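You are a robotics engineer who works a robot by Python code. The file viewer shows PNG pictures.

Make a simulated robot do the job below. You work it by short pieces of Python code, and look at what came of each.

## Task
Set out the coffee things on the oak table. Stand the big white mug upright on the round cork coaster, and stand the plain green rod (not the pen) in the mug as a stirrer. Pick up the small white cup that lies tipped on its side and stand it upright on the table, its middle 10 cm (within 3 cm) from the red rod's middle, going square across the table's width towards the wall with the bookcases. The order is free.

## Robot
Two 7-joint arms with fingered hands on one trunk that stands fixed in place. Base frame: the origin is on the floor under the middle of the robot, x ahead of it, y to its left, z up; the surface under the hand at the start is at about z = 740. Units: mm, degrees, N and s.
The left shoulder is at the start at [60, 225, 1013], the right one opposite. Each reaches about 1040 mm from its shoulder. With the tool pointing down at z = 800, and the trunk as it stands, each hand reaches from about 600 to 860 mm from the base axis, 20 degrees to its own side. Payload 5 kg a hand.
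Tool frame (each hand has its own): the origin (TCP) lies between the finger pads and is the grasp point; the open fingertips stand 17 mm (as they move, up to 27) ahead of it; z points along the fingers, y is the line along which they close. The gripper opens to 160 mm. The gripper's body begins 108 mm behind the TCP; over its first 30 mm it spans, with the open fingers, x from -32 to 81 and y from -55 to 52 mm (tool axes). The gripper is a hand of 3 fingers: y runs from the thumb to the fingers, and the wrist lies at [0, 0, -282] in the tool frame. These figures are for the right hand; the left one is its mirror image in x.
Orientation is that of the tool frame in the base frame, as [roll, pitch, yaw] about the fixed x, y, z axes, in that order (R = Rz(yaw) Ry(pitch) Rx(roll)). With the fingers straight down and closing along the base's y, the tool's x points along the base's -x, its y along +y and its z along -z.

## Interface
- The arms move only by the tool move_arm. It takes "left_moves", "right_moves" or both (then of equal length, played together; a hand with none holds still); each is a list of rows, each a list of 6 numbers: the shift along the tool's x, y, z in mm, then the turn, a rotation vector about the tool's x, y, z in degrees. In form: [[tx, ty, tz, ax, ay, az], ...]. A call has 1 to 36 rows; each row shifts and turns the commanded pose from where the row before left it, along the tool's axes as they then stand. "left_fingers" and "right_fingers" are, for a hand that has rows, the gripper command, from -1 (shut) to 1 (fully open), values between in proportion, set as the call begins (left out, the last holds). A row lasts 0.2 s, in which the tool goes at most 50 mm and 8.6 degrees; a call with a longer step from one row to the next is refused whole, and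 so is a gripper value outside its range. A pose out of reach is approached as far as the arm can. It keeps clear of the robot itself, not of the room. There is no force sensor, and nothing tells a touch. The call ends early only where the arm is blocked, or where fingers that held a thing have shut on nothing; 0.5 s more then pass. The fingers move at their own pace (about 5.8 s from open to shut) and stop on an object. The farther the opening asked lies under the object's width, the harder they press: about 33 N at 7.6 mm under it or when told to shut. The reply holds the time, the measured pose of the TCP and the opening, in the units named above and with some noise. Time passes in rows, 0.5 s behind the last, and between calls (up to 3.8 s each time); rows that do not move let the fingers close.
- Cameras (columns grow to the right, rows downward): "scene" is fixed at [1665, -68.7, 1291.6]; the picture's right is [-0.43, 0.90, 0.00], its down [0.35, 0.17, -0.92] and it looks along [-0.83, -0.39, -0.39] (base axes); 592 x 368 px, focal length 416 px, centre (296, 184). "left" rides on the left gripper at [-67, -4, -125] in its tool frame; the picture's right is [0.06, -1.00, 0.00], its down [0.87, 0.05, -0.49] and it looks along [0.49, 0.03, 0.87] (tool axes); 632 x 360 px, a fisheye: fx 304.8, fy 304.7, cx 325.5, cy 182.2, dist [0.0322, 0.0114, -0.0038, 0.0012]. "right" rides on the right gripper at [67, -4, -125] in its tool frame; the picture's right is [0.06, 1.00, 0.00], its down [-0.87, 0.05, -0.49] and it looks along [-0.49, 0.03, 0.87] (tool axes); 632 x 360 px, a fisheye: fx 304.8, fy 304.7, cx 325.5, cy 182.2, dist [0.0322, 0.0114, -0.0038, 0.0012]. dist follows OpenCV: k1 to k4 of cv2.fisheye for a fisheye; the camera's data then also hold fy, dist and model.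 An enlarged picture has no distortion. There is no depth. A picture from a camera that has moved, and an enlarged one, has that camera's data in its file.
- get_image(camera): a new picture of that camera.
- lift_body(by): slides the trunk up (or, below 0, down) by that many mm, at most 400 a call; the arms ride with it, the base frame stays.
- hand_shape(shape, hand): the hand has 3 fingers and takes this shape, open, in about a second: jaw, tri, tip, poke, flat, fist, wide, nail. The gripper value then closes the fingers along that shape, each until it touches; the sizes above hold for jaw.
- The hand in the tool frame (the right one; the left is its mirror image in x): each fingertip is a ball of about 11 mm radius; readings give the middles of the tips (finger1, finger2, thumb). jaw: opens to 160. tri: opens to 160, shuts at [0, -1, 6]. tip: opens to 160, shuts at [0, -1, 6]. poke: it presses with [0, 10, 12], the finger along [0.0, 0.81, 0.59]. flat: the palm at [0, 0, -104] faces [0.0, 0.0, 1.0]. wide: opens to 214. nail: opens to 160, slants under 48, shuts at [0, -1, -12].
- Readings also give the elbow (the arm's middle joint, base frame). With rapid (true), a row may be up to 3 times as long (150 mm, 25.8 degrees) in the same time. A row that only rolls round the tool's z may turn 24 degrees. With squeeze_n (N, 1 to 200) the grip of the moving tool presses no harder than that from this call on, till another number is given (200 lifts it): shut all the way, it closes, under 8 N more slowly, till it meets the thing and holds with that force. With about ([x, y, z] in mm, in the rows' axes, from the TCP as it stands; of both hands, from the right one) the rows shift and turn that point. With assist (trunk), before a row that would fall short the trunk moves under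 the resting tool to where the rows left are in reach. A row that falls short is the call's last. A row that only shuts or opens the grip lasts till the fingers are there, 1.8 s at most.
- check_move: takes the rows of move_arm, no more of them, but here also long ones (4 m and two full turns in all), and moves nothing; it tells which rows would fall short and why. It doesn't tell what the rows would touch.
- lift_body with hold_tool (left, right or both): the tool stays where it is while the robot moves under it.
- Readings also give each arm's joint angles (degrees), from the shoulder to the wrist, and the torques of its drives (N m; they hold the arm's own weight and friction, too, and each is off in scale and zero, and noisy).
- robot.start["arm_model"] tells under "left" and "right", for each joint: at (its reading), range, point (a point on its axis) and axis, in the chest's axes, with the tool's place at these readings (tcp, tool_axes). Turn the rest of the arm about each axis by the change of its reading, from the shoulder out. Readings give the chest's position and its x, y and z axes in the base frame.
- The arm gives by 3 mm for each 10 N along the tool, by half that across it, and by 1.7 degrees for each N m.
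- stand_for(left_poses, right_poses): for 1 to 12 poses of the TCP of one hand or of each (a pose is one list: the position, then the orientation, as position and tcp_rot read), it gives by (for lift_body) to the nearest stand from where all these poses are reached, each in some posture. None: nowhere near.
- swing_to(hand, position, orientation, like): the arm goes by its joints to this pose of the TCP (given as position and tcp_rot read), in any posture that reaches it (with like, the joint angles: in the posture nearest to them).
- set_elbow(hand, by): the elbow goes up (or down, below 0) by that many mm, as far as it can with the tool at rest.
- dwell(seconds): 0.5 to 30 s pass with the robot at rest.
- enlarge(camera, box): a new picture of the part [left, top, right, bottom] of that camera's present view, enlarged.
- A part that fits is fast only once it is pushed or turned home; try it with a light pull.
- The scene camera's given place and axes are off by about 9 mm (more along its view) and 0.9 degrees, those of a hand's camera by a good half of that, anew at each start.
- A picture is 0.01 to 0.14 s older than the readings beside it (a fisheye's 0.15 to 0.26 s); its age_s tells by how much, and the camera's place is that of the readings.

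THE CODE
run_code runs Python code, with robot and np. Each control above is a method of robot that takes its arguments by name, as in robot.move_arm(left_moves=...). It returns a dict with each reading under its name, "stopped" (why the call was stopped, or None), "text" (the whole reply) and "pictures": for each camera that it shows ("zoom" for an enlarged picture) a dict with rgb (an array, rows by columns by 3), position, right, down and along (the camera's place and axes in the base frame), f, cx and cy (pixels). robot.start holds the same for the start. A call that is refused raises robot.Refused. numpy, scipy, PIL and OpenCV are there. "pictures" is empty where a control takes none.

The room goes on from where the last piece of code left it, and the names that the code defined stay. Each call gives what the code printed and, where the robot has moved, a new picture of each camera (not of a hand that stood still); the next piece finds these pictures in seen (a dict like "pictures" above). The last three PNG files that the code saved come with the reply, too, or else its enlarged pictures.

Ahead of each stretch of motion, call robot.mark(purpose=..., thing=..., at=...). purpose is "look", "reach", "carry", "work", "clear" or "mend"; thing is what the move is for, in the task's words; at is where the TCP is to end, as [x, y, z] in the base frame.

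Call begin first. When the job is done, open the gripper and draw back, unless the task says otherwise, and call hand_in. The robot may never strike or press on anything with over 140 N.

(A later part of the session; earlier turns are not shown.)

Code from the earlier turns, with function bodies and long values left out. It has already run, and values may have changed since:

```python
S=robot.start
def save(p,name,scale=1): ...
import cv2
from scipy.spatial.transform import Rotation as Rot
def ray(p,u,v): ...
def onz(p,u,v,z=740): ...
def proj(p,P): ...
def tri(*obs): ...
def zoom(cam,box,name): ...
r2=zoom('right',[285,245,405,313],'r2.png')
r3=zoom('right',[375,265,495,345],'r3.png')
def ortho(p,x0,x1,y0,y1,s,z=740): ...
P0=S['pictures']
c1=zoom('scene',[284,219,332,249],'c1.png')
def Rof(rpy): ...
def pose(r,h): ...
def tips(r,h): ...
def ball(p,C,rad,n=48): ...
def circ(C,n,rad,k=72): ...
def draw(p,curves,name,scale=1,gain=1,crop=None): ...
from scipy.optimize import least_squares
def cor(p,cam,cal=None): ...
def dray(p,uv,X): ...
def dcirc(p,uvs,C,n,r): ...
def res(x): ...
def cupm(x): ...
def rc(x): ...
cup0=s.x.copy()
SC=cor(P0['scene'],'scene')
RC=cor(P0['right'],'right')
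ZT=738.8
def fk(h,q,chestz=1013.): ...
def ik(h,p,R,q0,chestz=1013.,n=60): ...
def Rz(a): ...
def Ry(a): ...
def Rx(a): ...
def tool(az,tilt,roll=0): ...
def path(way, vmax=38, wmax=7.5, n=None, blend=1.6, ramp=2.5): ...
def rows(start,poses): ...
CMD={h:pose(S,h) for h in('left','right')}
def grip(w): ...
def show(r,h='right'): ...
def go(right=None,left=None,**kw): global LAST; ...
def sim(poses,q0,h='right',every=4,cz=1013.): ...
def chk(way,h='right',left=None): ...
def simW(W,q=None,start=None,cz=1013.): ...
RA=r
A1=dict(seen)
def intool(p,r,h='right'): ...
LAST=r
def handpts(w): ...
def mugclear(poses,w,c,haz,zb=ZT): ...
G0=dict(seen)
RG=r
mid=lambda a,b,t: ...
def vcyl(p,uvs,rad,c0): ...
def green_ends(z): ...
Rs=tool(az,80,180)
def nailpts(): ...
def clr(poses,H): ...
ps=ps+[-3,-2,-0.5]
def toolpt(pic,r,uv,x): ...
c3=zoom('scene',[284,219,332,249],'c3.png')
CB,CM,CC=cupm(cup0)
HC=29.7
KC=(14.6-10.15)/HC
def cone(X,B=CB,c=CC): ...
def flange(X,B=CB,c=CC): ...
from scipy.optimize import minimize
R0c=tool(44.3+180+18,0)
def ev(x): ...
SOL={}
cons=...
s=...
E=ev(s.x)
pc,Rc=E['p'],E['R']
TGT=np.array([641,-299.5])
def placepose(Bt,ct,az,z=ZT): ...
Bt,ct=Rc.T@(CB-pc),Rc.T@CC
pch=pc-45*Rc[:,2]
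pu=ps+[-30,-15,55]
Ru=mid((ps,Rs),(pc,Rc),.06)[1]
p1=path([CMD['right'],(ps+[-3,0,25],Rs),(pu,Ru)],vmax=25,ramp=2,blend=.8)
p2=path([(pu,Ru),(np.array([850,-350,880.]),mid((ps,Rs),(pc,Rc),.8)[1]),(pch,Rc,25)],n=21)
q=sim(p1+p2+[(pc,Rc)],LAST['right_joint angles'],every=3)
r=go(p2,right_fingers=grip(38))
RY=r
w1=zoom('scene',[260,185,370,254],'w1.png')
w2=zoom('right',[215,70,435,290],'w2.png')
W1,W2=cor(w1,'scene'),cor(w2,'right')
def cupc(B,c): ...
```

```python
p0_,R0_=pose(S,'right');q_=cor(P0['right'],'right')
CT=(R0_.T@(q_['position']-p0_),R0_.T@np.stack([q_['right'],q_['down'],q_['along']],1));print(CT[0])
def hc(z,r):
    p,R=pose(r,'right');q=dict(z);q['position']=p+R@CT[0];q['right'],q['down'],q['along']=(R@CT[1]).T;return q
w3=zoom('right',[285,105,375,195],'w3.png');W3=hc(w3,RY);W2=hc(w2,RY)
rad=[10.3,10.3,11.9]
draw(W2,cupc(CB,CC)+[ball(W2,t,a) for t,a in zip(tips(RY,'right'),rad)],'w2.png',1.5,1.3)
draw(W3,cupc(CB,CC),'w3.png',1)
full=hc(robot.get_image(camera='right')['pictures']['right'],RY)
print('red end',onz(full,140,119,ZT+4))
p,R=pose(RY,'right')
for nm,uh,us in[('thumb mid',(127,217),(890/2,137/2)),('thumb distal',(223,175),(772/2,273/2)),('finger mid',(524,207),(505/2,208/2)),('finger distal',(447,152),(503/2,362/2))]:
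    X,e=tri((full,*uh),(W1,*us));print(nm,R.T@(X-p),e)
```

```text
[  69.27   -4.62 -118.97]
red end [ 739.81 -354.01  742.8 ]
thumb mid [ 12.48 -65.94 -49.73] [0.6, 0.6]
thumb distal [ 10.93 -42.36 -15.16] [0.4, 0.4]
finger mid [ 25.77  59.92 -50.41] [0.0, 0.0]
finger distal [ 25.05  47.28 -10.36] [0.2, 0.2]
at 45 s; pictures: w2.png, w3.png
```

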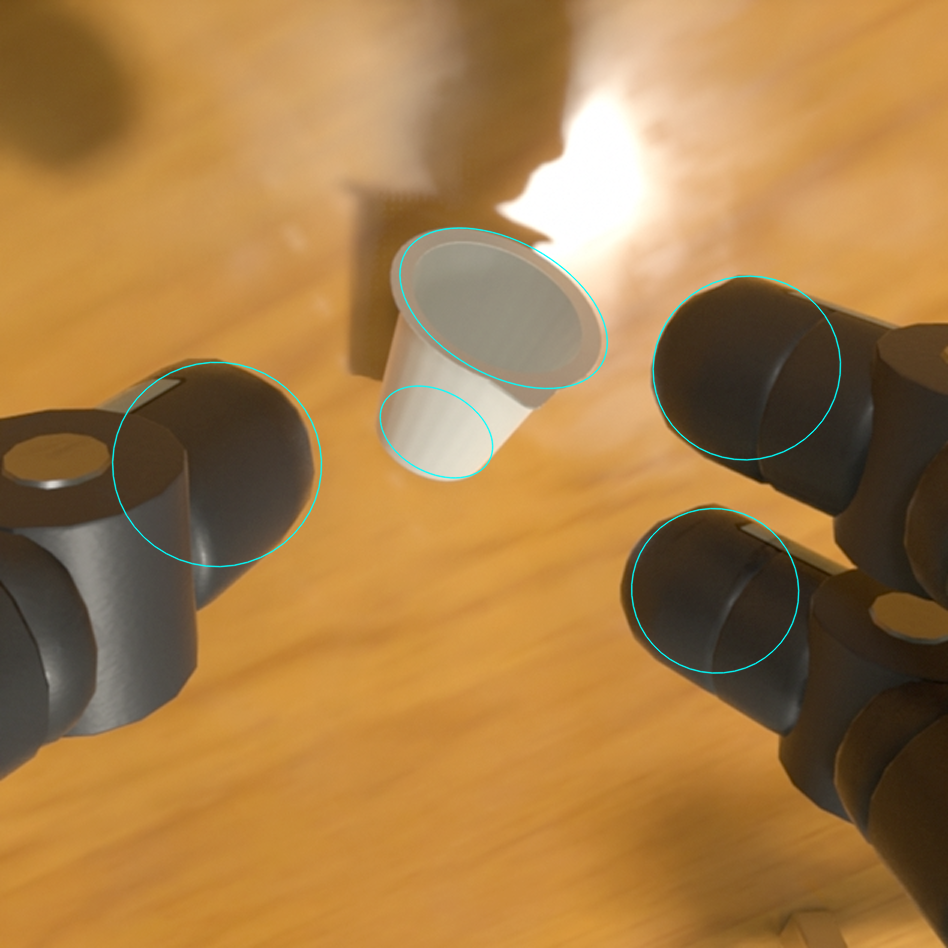

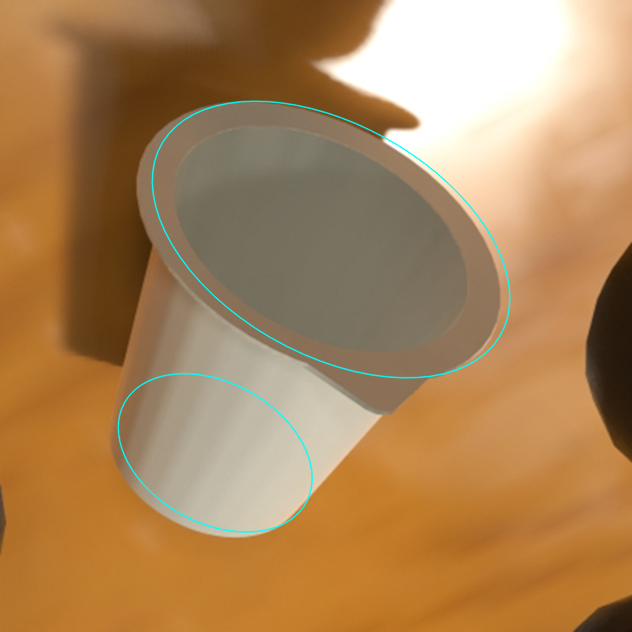

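```python
pcc=pc-[0.9,0.5,0.0]
pa=path([CMD['right'],(pcc,Rc)],vmax=12,ramp=2);print(chk(pa))
r=go(pa);RZ=r
T=tips(r,'right')
for n_,t,a in zip(('f1','f2','thumb'),T,rad):
    d,n,s_,rho=cone(t);print(n_,t,'gap',round(d-a,1),'s',round(s_,1),'flange',round(flange(t)-a,1),'above table',round(t[2]-ZT,1))
x1=zoom('scene',[275,208,345,252],'x1.png');x2=zoom('right',[235,95,415,275],'x2.png')
X1,X2=cor(x1,'scene'),hc(x2,r)
draw(X1,cupc(CB,CC),'x1.png',2,1.3);draw(X2,cupc(CB,CC)+[ball(X2,t,a) for t,a in zip(T,rad)],'x2.png',1.5,1.3);
```

```text
['every row is in reach']
t 46.8 stopped None
  position [831.0, -424.4, 765.3]
  tcp_rot [168.2, 7.9, 59.4]
  gripper_width 36.8
  fingertips [[15.5, 28.6, 6.4], [-15.2, 30.1, 7.1], [0.0, -31.0, 5.0]]
  joint angles [8.6, 73.1, -3.6, 24.4, -53.8, 85.7, 0.9]
  joint torques [-11.49, -37.36, 0.02, -12.37, -0.43, -0.39, 0.1]
  elbow [450.3, -311.7, 1068.0]
  off cmd [ 2.02 -0.22  1.25] [ 0.04 -0.12  0.01] chest [0.8, 0.6, 1012.9]
f1 [ 864.01 -426.15  762.76] gap -6.9 s 49.2 flange 9.6 above table 24.0
f2 [ 849.89 -453.19  766.6 ] gap 9.1 s 21.9 flange 7.5 above table 27.8
thumb [ 804.98 -410.8   754.17] gap 6.8 s 16.6 flange 7.6 above table 15.4
at 47 s; pictures: scene, right, x1.png, x2.png
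```

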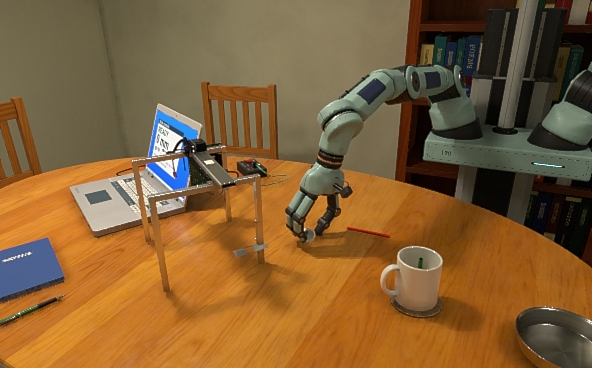

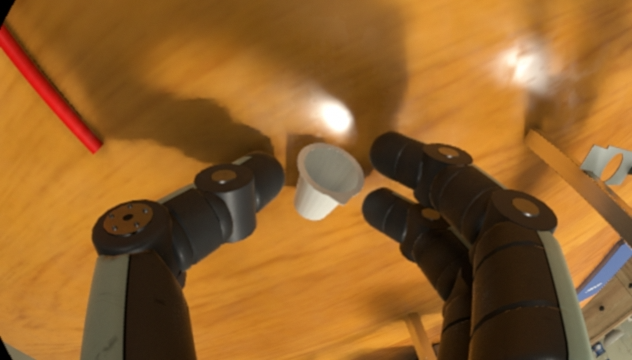

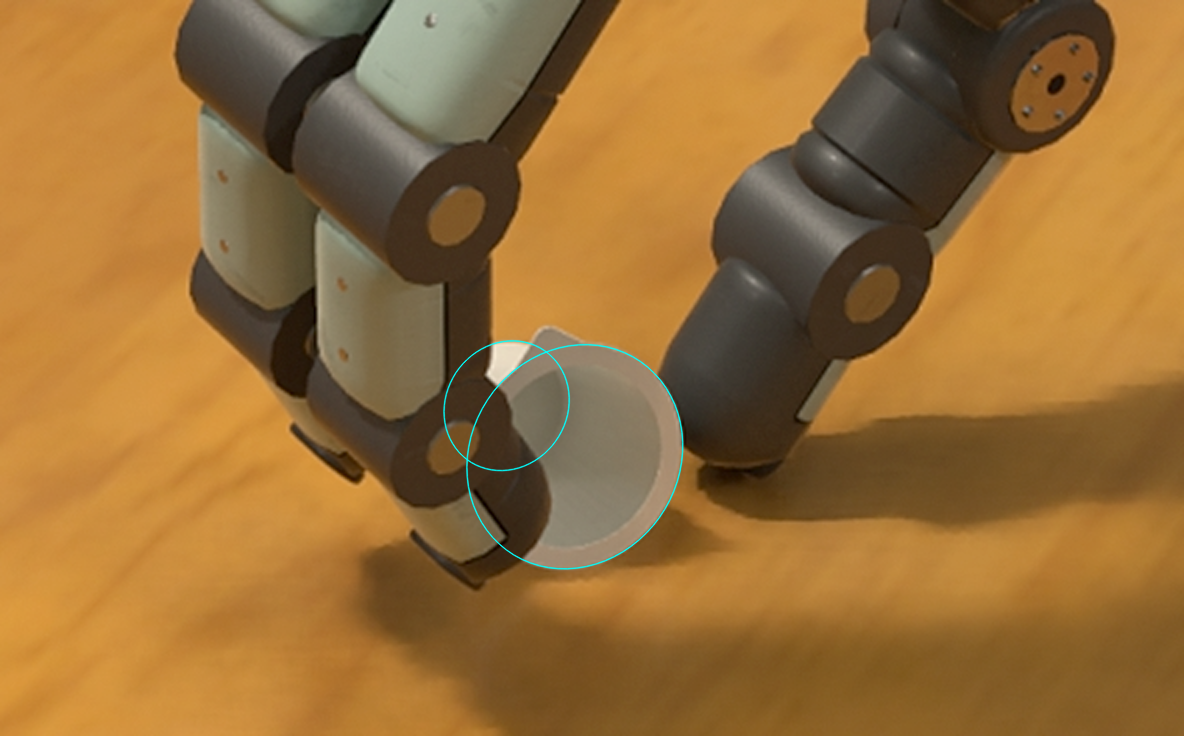

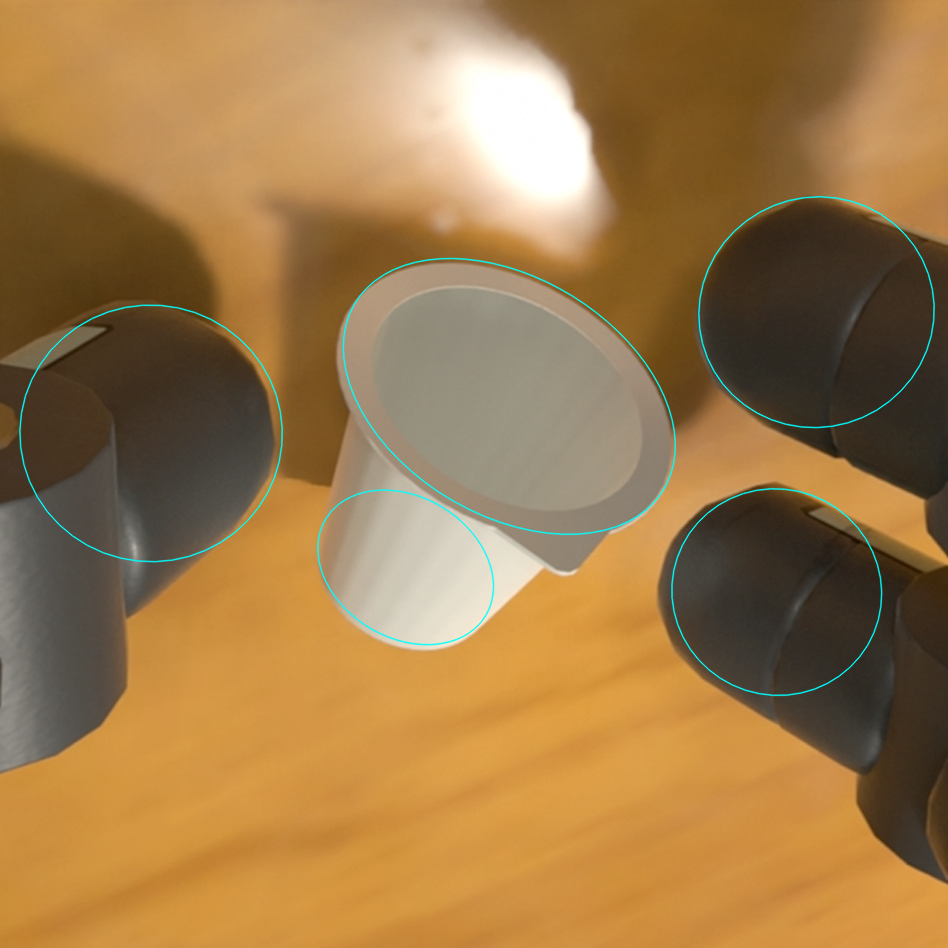

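```python
pg=pcc+[-1.0,0.4,-1.8]
r=go([(pcc+(pg-pcc)*t,Rc) for t in(.5,1,1,1,1,1,1,1)],right_fingers=grip(14),squeeze_n=4);RA2=r
def cupview(r,B,c,box):
    T=tips(r,'right')
    for n_,t,a in zip(('f1','f2','thumb'),T,rad):
        d,n,s_,rho=cone(t,B,c);print(n_,t,'gap',round(d-a,1),'s',round(s_,1),'flange',round(flange(t,B,c)-a,1),'above table',round(t[2]-ZT,1))
    a=cor(zoom('scene',box,'x1.png'),'scene');b=hc(zoom('right',[235,95,415,275],'x2.png'),r)
    draw(a,cupc(B,c),'x1.png',2,1.3);draw(b,cupc(B,c),'x2.png',1.5,1.3);return a,b
Y1,Y2=cupview(r,CB,CC,[275,208,345,252])
```

```text
t 48.5 stopped None
  position [830.3, -425.2, 763.6]
  tcp_rot [168.2, 7.9, 59.3]
  gripper_width 18.9
  fingertips [[14.4, 18.3, 4.8], [-15.1, 20.1, 6.8], [0.1, -20.7, 3.7]]
  joint angles [8.6, 72.6, -3.5, 25.9, -53.7, 84.5, 1.9]
  joint torques [-12.46, -37.5, 0.32, -12.69, -0.33, -0.24, 0.09]
  elbow [450.5, -311.1, 1071.2]
  off cmd [ 2.32 -1.42  1.35] [ 0.04 -0.12 -0.09] chest [0.8, 0.5, 1012.8]
f1 [ 853.76 -422.7   760.67] gap -15.6 s 43.9 flange 3.9 above table 21.9
f2 [ 840.6  -449.12  763.15] gap 0.4 s 17.4 flange 3.6 above table 24.4
thumb [ 813.03 -416.08  755.81] gap -2.8 s 18.9 flange 0.0 above table 17.0
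at 49 s; pictures: scene, right, x1.png, x2.png
```

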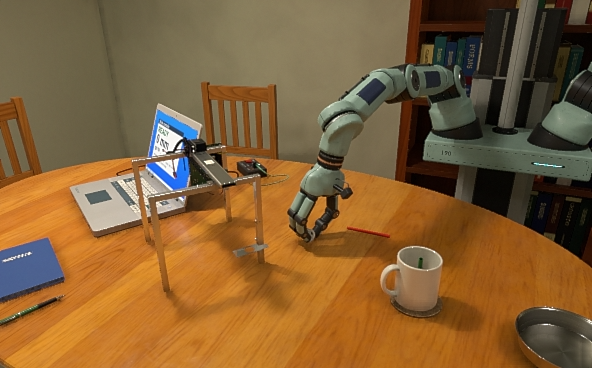

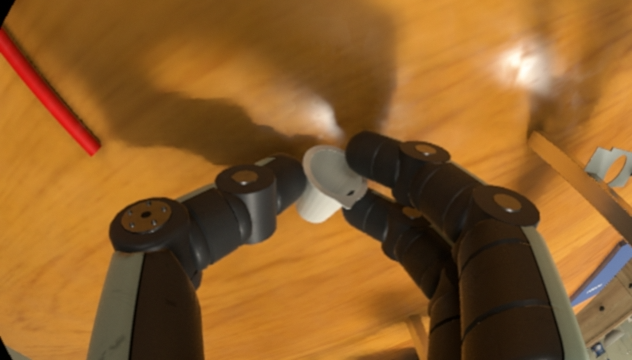

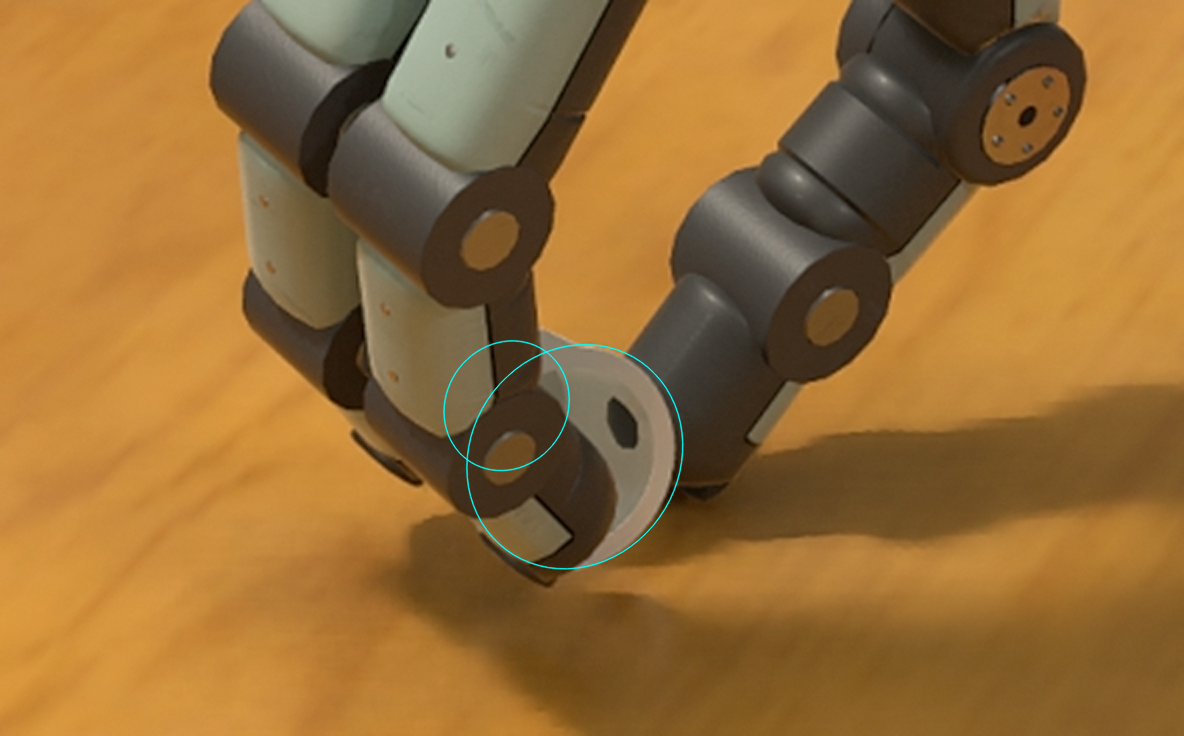

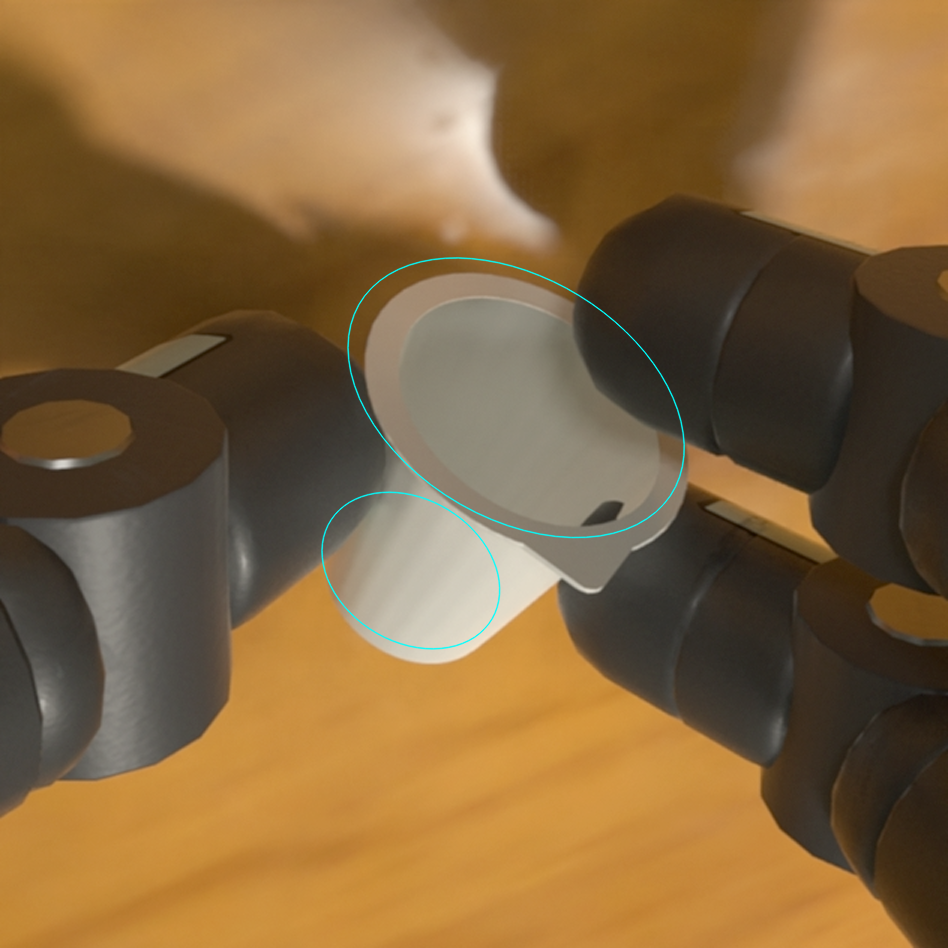

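```python
pd,Rd=placepose(Bt,ct,60)
robot.mark(purpose='carry',thing='small white cup',at=pd.round(0).tolist())
pl_=pg+[-5,2,25]
r=go(path([CMD['right'],(pl_,Rc)],vmax=10,ramp=1.2));RB2=r
p,R=pose(r,'right');p_,R_=pose(RA2,'right');Bt1=R_.T@(CB-p_);ct1=R_.T@CC
Y3,Y4=cupview(r,p+R@Bt1,R@ct1,[275,198,345,242])
```

```text
t 49.7 stopped None
  position [826.3, -422.6, 787.2]
  tcp_rot [168.2, 7.8, 59.6]
  gripper_width 18.9
  fingertips [[14.4, 18.3, 4.8], [-15.2, 18.6, 6.6], [0.1, -20.7, 3.7]]
  joint angles [7.7, 68.8, -3.8, 30.4, -53.5, 84.1, 2.9]
  joint torques [-12.96, -38.38, 0.18, -14.32, -0.54, -0.13, 0.04]
  elbow [443.0, -314.9, 1096.5]
  off cmd [ 3.32 -0.82 -0.05] [ 0.13 -0.17  0.21] chest [1.0, 0.4, 1012.8]
f1 [ 849.75 -419.97  784.3 ] gap -15.6 s 43.9 flange 3.9 above table 45.5
f2 [ 835.36 -445.8   786.63] gap -0.8 s 16.9 flange 3.5 above table 47.8
thumb [ 808.99 -413.56  779.4 ] gap -2.8 s 18.9 flange 0.0 above table 40.6
at 50 s; pictures: scene, right, x1.png, x2.png
```

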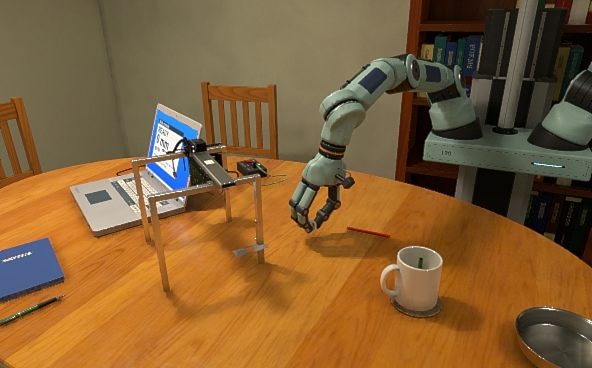

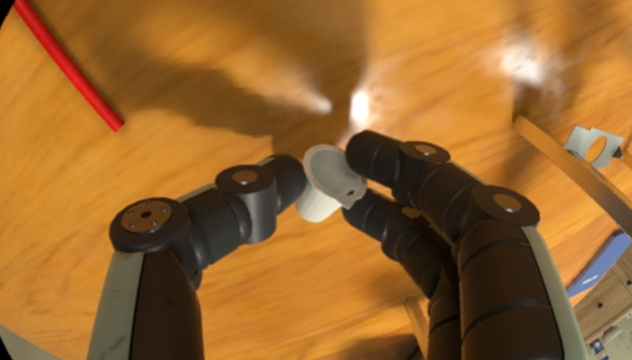

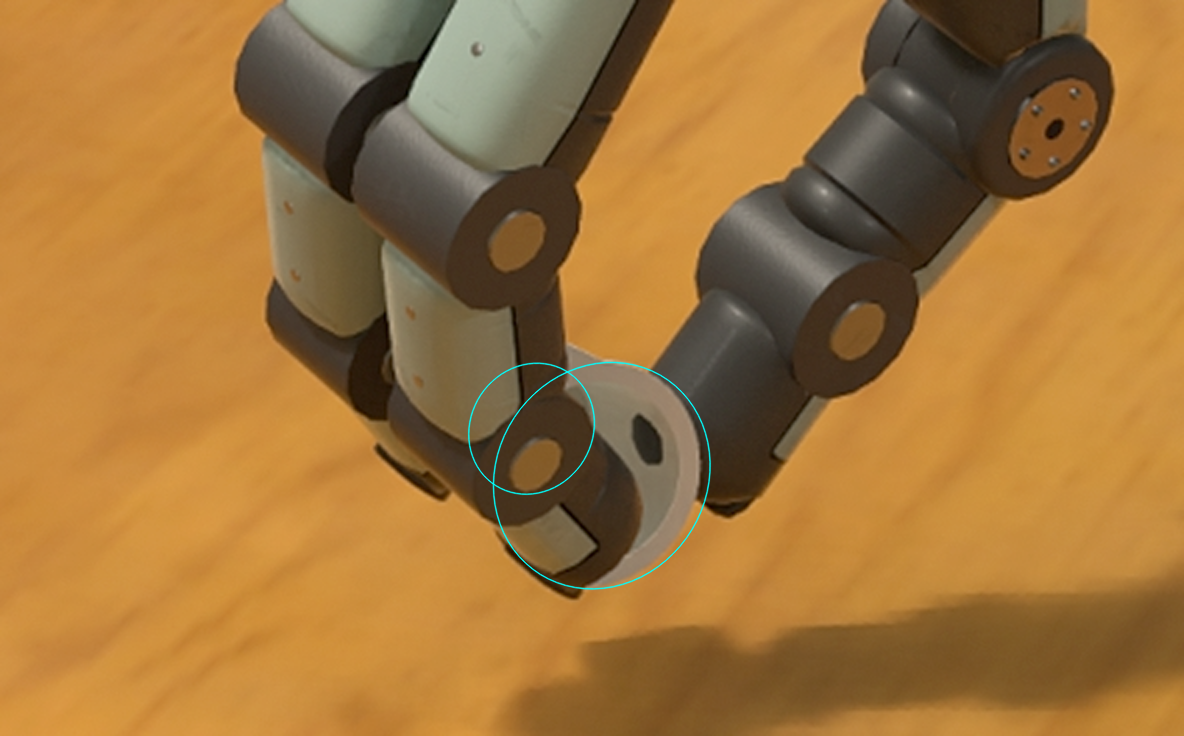

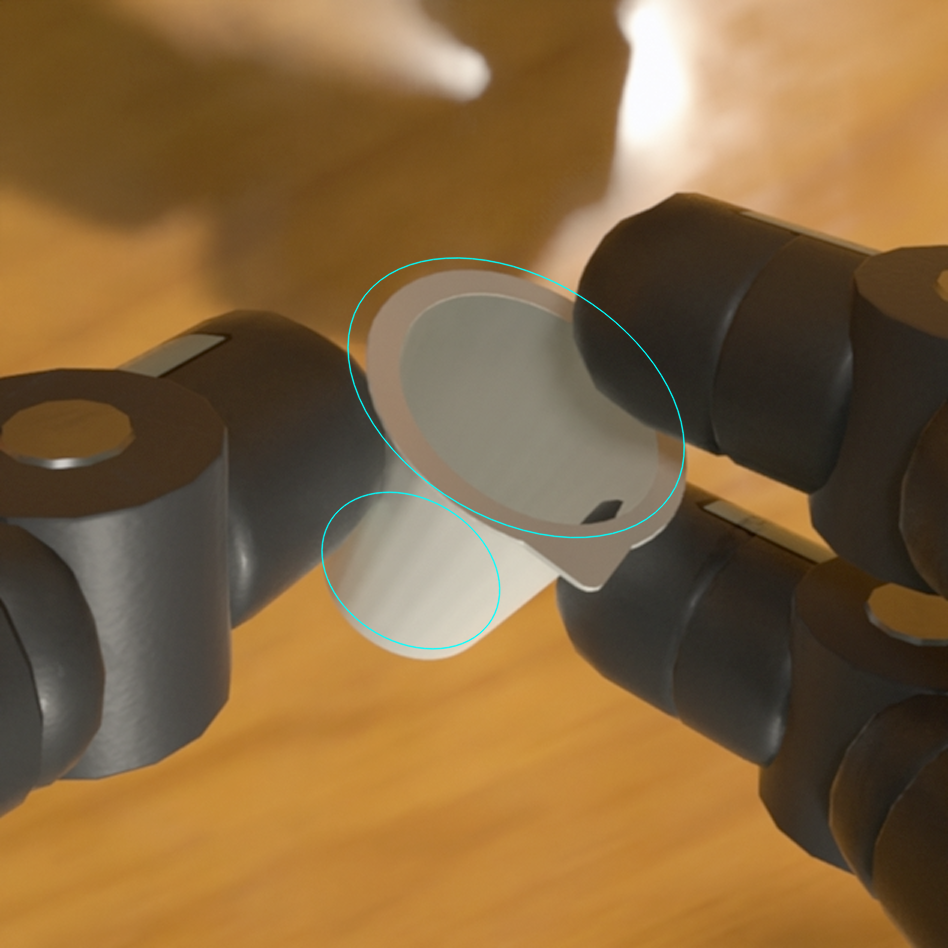

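```python
def S15(l):return [(u/1.5,v/1.5) for u,v in l]
# sizes from the picture before the pinch
fo=S15([(339,352),(355,305),(400,271),(450,263),(520,277),(590,317),(650,385),(673,450),(660,500),(372,442),(430,494)])
fi=S15([(374,360),(395,308),(463,285),(540,305),(610,360),(642,435),(620,490),(560,510),(480,492),(405,435)])
fb=S15([(318,555),(330,595),(370,635),(425,650),(470,635)])
def f(x):
    B,M,c=cupm(x);return np.r_[dcirc(X2,fo,M,c,x[7]),dcirc(X2,fi,M,c,x[8]),dcirc(X2,fb,B,c,x[6]),(M[2]-x[7]*np.cos(np.radians(x[4]))-ZT),(B[2]-x[6]*np.cos(np.radians(x[4]))-ZT)]
s=least_squares(f,cup0);dim=s.x.copy();print(dim,s.cost)
def fitcup(pic,r,fo,fi,fb,B0,c0,extra=None):
    p,R=pose(r,'right')
    def un(x):
        c=Rot.from_rotvec([0,x[3]/57.3,x[4]/57.3]).apply(c0);return x[:3],c
    def f(x):
        B,c=un(x);B=p+R@B;c=R@c;M=B+dim[5]*c
        return np.r_[dcirc(pic,fo,M,c,dim[7]),dcirc(pic,fi,M,c,dim[8]),dcirc(pic,fb,B,c,dim[6]),extra(B,M,c) if extra else []]
    s=least_squares(f,np.r_[B0,.1,.1]);print('cost',s.cost);return un(s.x)
Bt2,ct2=fitcup(Y4,RB2,S15([(367,362),(380,315),(420,279),(470,269),(530,279),(686,475),(675,515),(392,445),(450,503)]),S15([(400,368),(418,317),(480,294),(540,305),(659,450),(640,503),(580,523),(510,506),(430,440)]),S15([(330,596),(360,637),(395,654),(430,659),(470,648)]),Bt1,ct1)
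print(Bt1,ct1,Bt2,ct2,np.degrees(np.arccos(ct1@ct2)))
# table edge and plank joint from the start picture
edge=[(2,170),(20,133),(50,106),(100,82),(150,72),(215,68),(280,72),(340,83),(400,100),(450,122),(480,139)]
Pe=[onz(RC,*e,ZT)[:2] for e in edge]+[onz(cor(r3,'right'),*e,ZT)[:2] for e in[(20,630),(150,607),(300,572),(440,528)]]
LC=cor(P0['left'],'left');Pe+=[onz(LC,*e,ZT)[:2] for e in[(163,1),(200,38),(250,74),(300,102),(380,134),(470,159)]];Pe=np.array(Pe)
def fe(x):
    v=(Pe-x[:2])@Rz(x[4])[:2,:2];return (np.hypot(v[:,0]/x[2],v[:,1]/x[3])-1)*700
s=least_squares(fe,[900,-640,580,900,0.1]);print('table ellipse',s.x,np.abs(s.fun).max())
R2=cor(r2,'right');a,b=onz(R2,566,2,ZT),onz(R2,372,628,ZT);print('plank joint',a,b,np.degrees(np.arctan2(*(b-a)[1::-1])))
zz=cor(zoom('scene',[335,210,405,254],'zz.png'),'scene');draw(zz,[np.array([[741.3,-355.4,742.8],[740.6,-243.6,742.8]])],'zz.png');
```

```text
[ 815.14 -444.94  748.58   44.53   13.25   29.94   10.     17.15   13.92] 0.17484438663225085
cost 0.6933339027305605
[-21.52  -6.47  17.25] [ 0.9   0.32 -0.3 ] [-22.88  -6.94  17.15] [ 0.88  0.38 -0.29] 3.474319637877866
table ellipse [ 851.56 -614.2   529.85  851.54   -1.12] 4.2698639294019625
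plank joint [ 610.02 -261.98  738.8 ] [1044.15 -292.18  738.8 ] -3.9795432867600926
at 50 s; pictures: zz.png
```

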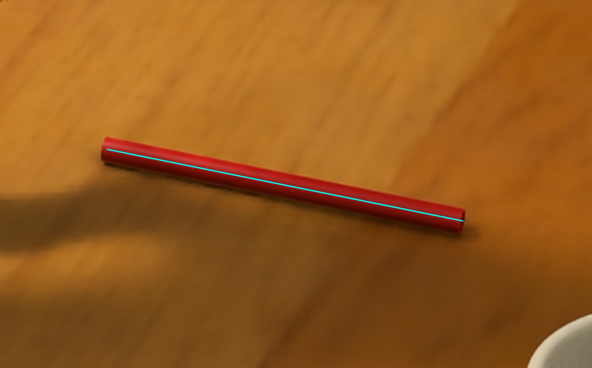

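```python
AR=hc(A1['right'],RA)
print('chair top corners',tri((SC,276,86),(AR,180,252)),tri((SC,203,84),(AR,266,262)))
up=np.array([0.885,0.34,-0.32]);up/=np.linalg.norm(up);print('lean',np.degrees(np.arccos(up@ct2)))
for az in(10,60,65):
    pd,Rd=placepose(Bt2,up,az,ZT+0.5)
    pa=path([CMD['right'],(np.array([785,-400,818.]),mid(CMD['right'],(pd,Rd),.2)[1]),(pd+[12,-7,45],mid(CMD['right'],(pd,Rd),.95)[1]),(pd+[0,0,15],Rd,14)],vmax=25,wmax=6)
    H=handpts(19);print(az,len(pa),pd,chk(pa),[round(((p+H[:,:3]@R.T)[:,2]-H[:,3]).min()-ZT) for p,R in pa]);sim(pa,LAST['right_joint angles'],every=4)
```

```text
chair top corners (array([ -206.32, -1049.15,   907.17]), [1.2, 1.2]) (array([ -116.63, -1426.51,   910.87]), [1.1, 1.1])
lean 2.8083948636050575
10 18 [ 632.21 -299.3   767.38] ['every row is in reach'] [28, 34, 43, 49, 53, 53, 52, 52, 51, 51, 51, 51, 50, 47, 41, 31, 24, 22]
0 [ 820. -420.  789.] [  8.  65.  -3.  37. -53.  80.   7.] elbow [ 438. -320. 1119.] wrist [ 786. -361. 1063.] 0.0 0.0
4 [ 771. -391.  816.] [ 13.  42.   3.  81. -44.  39.  36.] elbow [ 351. -381. 1245.] wrist [ 663. -377. 1076.] 0.0 0.0
8 [ 716. -354.  815.] [ 12.  32.  -6. 110. -36.  -7.  62.] elbow [ 299. -387. 1295.] wrist [ 531. -380. 1026.] 0.0 0.0
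12 [ 662. -318.  812.] [ 16.  34.  -8. 130. -15. -55.  70.] elbow [ 304. -402. 1281.] wrist [ 418. -363.  947.] 0.0 0.0
16 [ 633. -300.  785.] [ 24.  43.  -4. 136.  -7. -82.  74.] elbow [ 336. -435. 1219.] wrist [ 371. -346.  876.] 0.0 0.0
17 [ 632. -299.  782.] [ 25.  44.  -3. 136.  -7. -83.  74.] elbow [ 338. -437. 1215.] wrist [ 369. -346.  872.] 0.0 0.0
60 18 [ 635.19 -306.1   767.38] ['every row is in reach'] [28, 35, 44, 51, 55, 55, 55, 54, 54, 53, 53, 53, 52, 48, 42, 32, 25, 22]
0 [ 820. -420.  789.] [  8.  66.  -3.  36. -53.  81.   5.] elbow [ 438. -320. 1116.] wrist [ 787. -363. 1063.] 0.0 0.0
4 [ 772. -392.  816.] [ 21.  46.  12.  70. -39.  54.   8.] elbow [ 358. -410. 1213.] wrist [ 689. -421. 1084.] 0.0 0.0
8 [ 718. -358.  815.] [ 46.  43.  35.  89. -20.  38. -12.] elbow [ 281. -506. 1200.] wrist [ 596. -483. 1036.] 0.0 0.0
12 [ 665. -324.  813.] [ 69.  56.  57.  97. -11.  39. -35.] elbow [ 212. -588. 1103.] wrist [ 529. -527.  953.] 0.0 0.0
16 [ 636. -307.  785.] [ 76.  68.  62.  97. -12.  44. -47.] elbow [ 184. -609. 1018.] wrist [ 502. -537.  877.] 0.0 0.0
17 [ 635. -306.  782.] [ 76.  68.  62.  97. -12.  44. -47.] elbow [ 184. -609. 1015.] wrist [ 502. -537.  873.] 0.0 0.0
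65 18 [ 635.79 -306.58  767.38] ['every row is in reach'] [28, 35, 44, 51, 55, 56, 55, 55, 54, 54, 53, 53, 52, 49, 42, 32, 25, 22]
0 [ 820. -420.  789.] [  8.  66.  -3.  36. -53.  81.   5.] elbow [ 438. -320. 1116.] wrist [ 787. -363. 1063.] 0.0 0.0
4 [ 772. -392.  816.] [ 21.  47.  12.  69. -38.  56.   5.] elbow [ 360. -410. 1209.] wrist [ 692. -424. 1085.] 0.0 0.0
8 [ 719. -358.  815.] [ 46.  44.  35.  86. -20.  43. -16.] elbow [ 287. -505. 1194.] wrist [ 606. -490. 1037.] 0.0 0.0
12 [ 666. -325.  813.] [ 66.  56.  54.  92. -12.  47. -40.] elbow [ 227. -581. 1104.] wrist [ 546. -537.  954.] 0.0 0.0
16 [ 637. -307.  785.] [ 72.  67.  59.  92. -12.  53. -52.] elbow [ 205. -601. 1026.] wrist [ 524. -548.  877.] 0.0 0.0
17 [ 636. -307.  782.] [ 73.  67.  59.  92. -12.  53. -53.] elbow [ 205. -601. 1022.] wrist [ 523. -548.  873.] 0.0 0.0
at 50 s; pictures: scene
```

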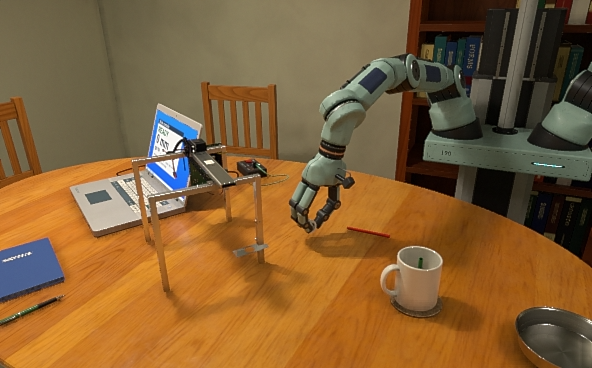

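```python
AZ=62;pd,Rd=placepose(Bt2,up,AZ,ZT+0.5)
pa=path([CMD['right'],(np.array([785,-400,818.]),mid(CMD['right'],(pd,Rd),.2)[1]),(pd+[12,-7,45],mid(CMD['right'],(pd,Rd),.95)[1]),(pd+[0,0,15],Rd,14)],vmax=25,wmax=6)
assert chk(pa)==['every row is in reach']
r=go(pa);RC2=r
p,R=pose(r,'right');print('cup bottom',p+R@Bt2,'axis',R@ct2)
u,v=proj(SC,p+R@Bt2)[0];print(u,v)
Y5,Y6=cupview(r,p+R@Bt2,R@ct2,[u-40,v-32,u+30,v+12])
```

```text
t 53.7 stopped None
  position [637.0, -306.9, 782.1]
  tcp_rot [133.7, -62.1, 111.8]
  gripper_width 18.9
  fingertips [[14.4, 18.3, 4.8], [-15.2, 18.6, 6.6], [0.1, -20.7, 3.7]]
  joint angles [74.8, 67.9, 61.1, 94.8, -13.3, 47.6, -48.5]
  joint torques [-7.25, -29.2, 15.94, -0.56, 0.81, 0.54, 0.11]
  elbow [191.9, -608.0, 1015.7]
  off cmd [ 1.57 -0.6  -0.28] [-0.16  0.16 -0.04] chest [1.0, 0.3, 1012.7]
cup bottom [ 642.5  -300.18  753.98] axis [0.05 0.02 1.  ]
377.9816813433288 211.93068859854682
f1 [ 652.71 -302.79  799.47] gap -18.6 s 45.9 flange 5.9 above table 60.7
f2 [ 658.92 -314.25  772.83] gap -2.3 s 19.4 flange 0.8 above table 34.0
thumb [ 620.44 -296.8   773.99] gap -1.8 s 18.9 flange 0.5 above table 35.2
at 54 s; pictures: scene, right, x1.png, x2.png
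```

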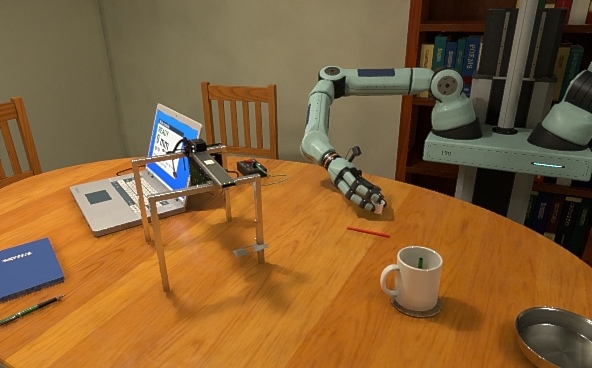

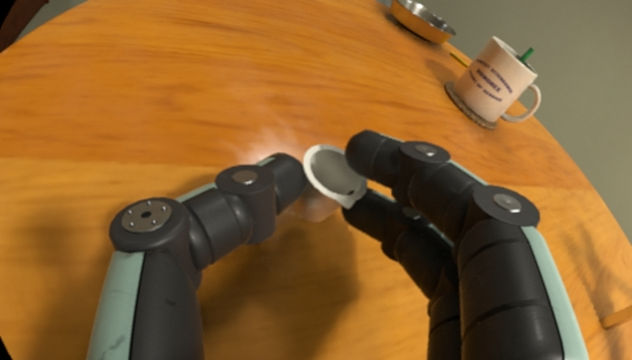

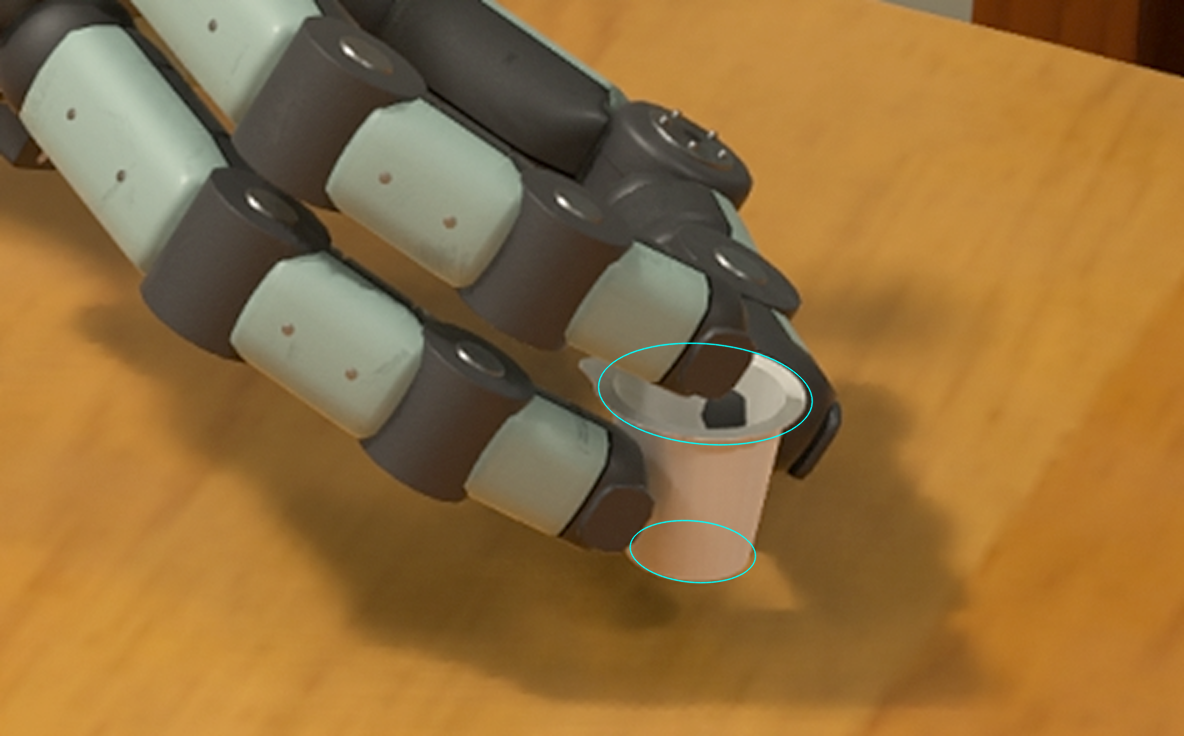

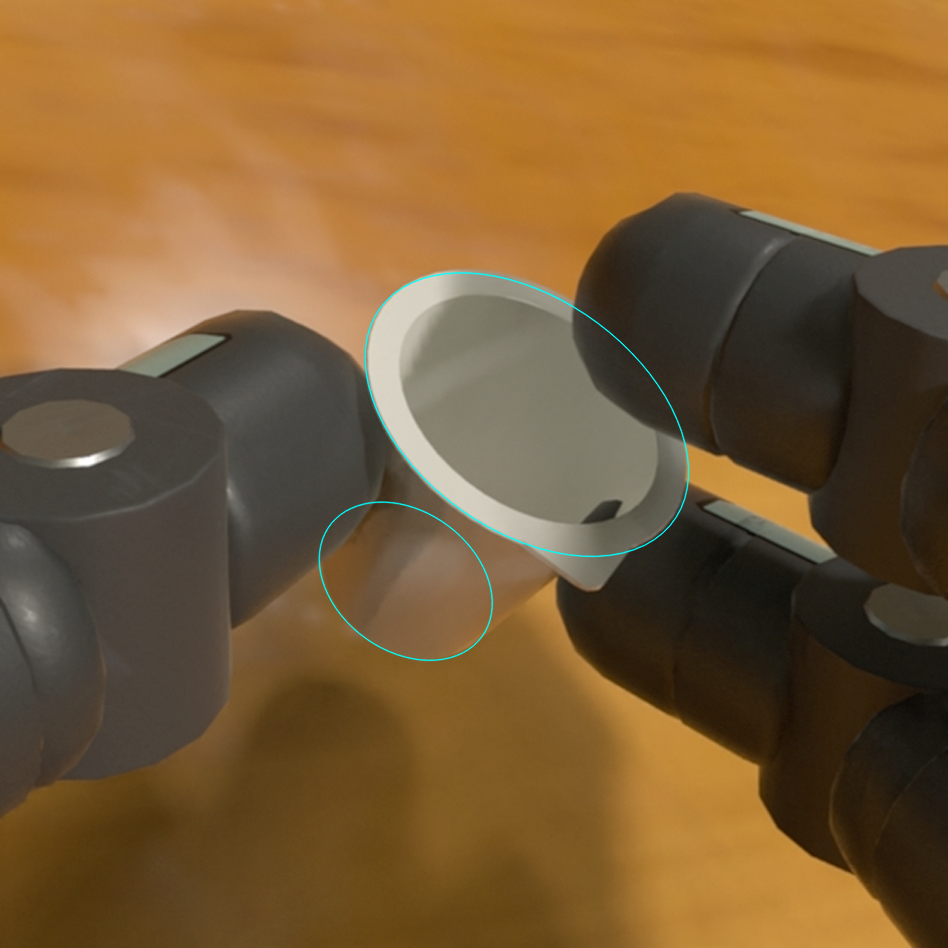

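```python
pd2=pd+[-1,0.5,-0.6]
r=go(path([CMD['right'],(pd2,Rd)],vmax=6,ramp=2));RD2=r
p,R=pose(r,'right');print('cup bottom',p+R@Bt2,'axis',R@ct2)
Y7,Y8=cupview(r,p+R@Bt2,R@ct2,[338,186,408,230])
```

```text
t 55.0 stopped None
  position [635.7, -307.4, 766.8]
  tcp_rot [133.5, -61.9, 111.9]
  gripper_width 18.9
  fingertips [[14.4, 18.3, 4.8], [-15.2, 18.6, 6.6], [0.1, -20.7, 3.7]]
  joint angles [74.8, 69.3, 60.2, 94.0, -13.8, 47.5, -49.6]
  joint torques [-6.34, -28.84, 15.51, -0.47, 0.68, 0.57, 0.05]
  elbow [191.5, -605.1, 1004.5]
  off cmd [ 1.27 -1.6   0.02] [-0.31 -0.   -0.12] chest [0.9, 0.3, 1012.7]
cup bottom [ 641.29 -300.76  738.68] axis [0.05 0.02 1.  ]
f1 [ 651.37 -303.27  784.2 ] gap -18.6 s 45.9 flange 5.9 above table 45.4
f2 [ 657.64 -314.81  757.61] gap -2.3 s 19.4 flange 0.8 above table 18.8
thumb [ 619.17 -297.3   758.62] gap -1.8 s 18.9 flange 0.5 above table 19.8
at 55 s; pictures: scene, right, x1.png, x2.png
```

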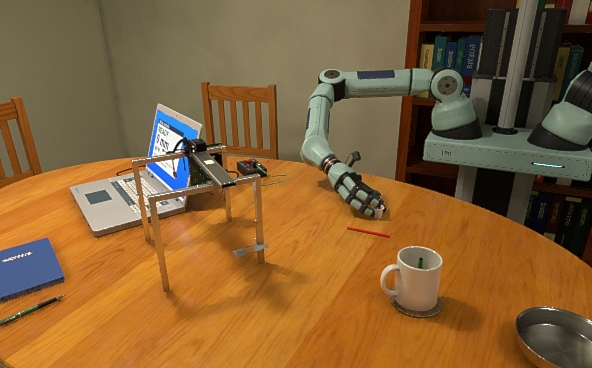

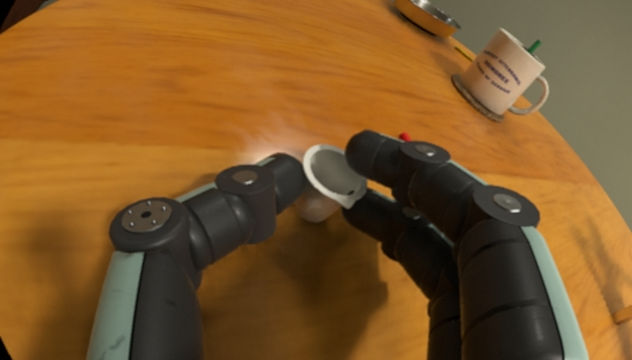

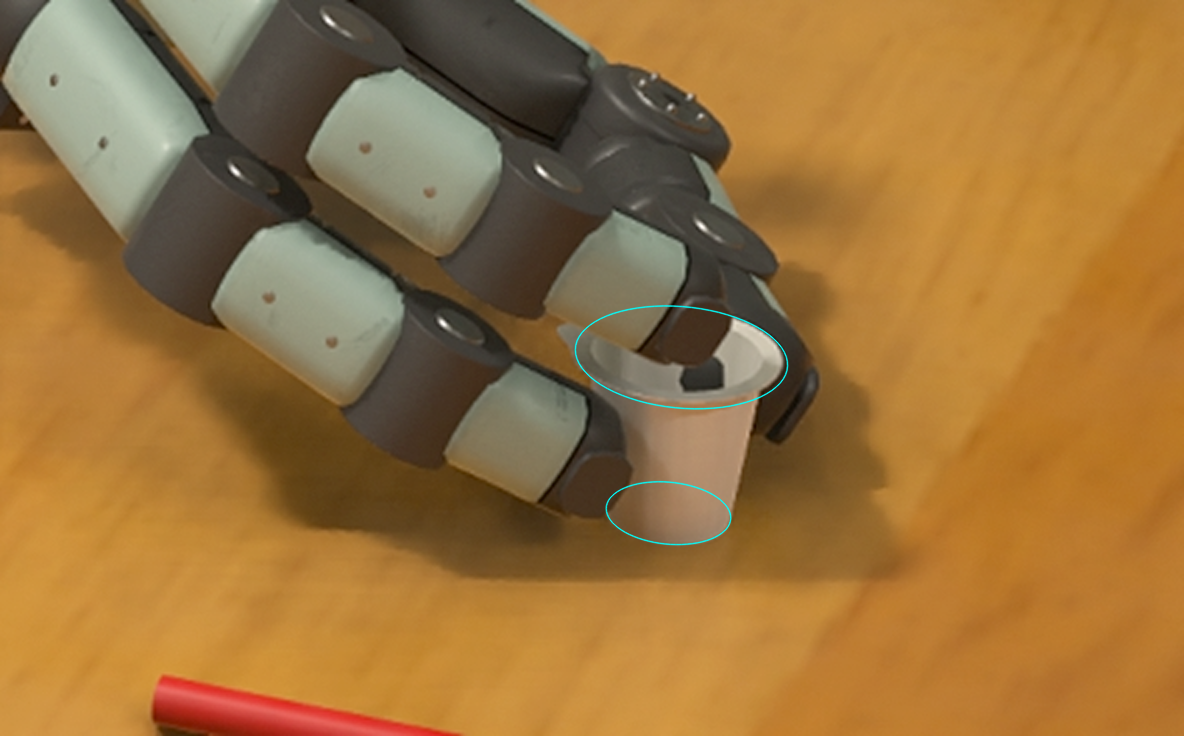

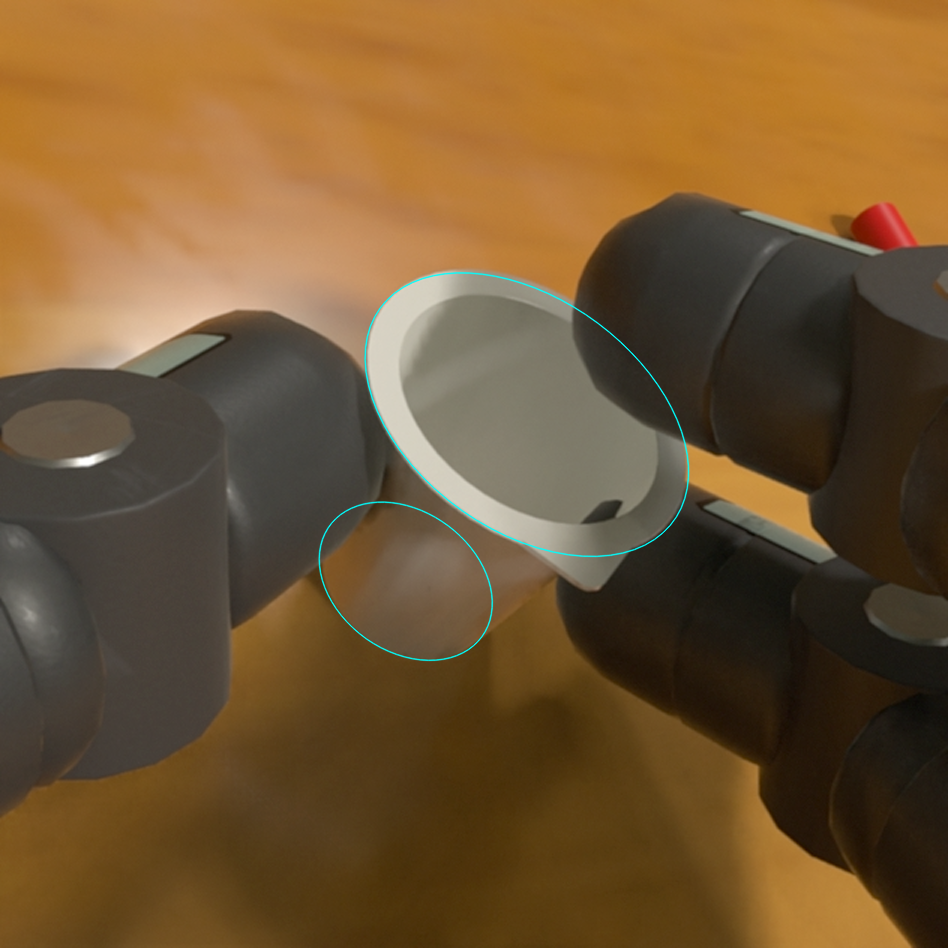

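```python
X,e=tri((Y8,877/1.5,219/1.5),(zz,462,220));print('red rod end',X,e)
assert abs(X[2]-742.8)<2
back=np.array([-np.cos(np.radians(AZ)),-np.sin(np.radians(AZ)),0])
pe=pd2+70*back+[0,0,150]
robot.mark(purpose='clear',thing='small white cup',at=pe.round(0).tolist())
r=go([CMD['right']],right_fingers=grip(40));RE2=r
Y9,Y10=cupview(r,np.array([641,-300.5,ZT]),np.array([0,0,1.]),[338,186,408,230])
```

```text
red rod end [ 740.82 -243.69  743.08] [0.1, 0.1]
t 56.4 stopped None
  position [635.7, -307.4, 766.6]
  tcp_rot [133.7, -61.9, 111.7]
  gripper_width 38.3
  fingertips [[14.8, 30.4, 5.8], [-15.0, 30.7, 6.9], [-0.3, -30.9, 5.0]]
  joint angles [74.8, 69.3, 60.2, 94.0, -13.8, 47.5, -49.6]
  joint torques [-6.9, -29.28, 16.16, -0.04, 0.86, 0.62, 0.07]
  elbow [192.0, -606.5, 1005.4]
  off cmd [ 1.27 -1.6  -0.18] [-0.34  0.08 -0.14] chest [1.0, 0.3, 1012.7]
f1 [ 662.39 -306.34  788.12] gap -5.7 s 49.3 flange 10.0 above table 49.3
f2 [ 668.34 -318.56  761.58] gap 8.7 s 22.8 flange 6.8 above table 22.8
thumb [ 610.86 -292.95  754.19] gap 6.5 s 15.4 flange 8.1 above table 15.4
at 56 s; pictures: scene, right, x1.png, x2.png
```

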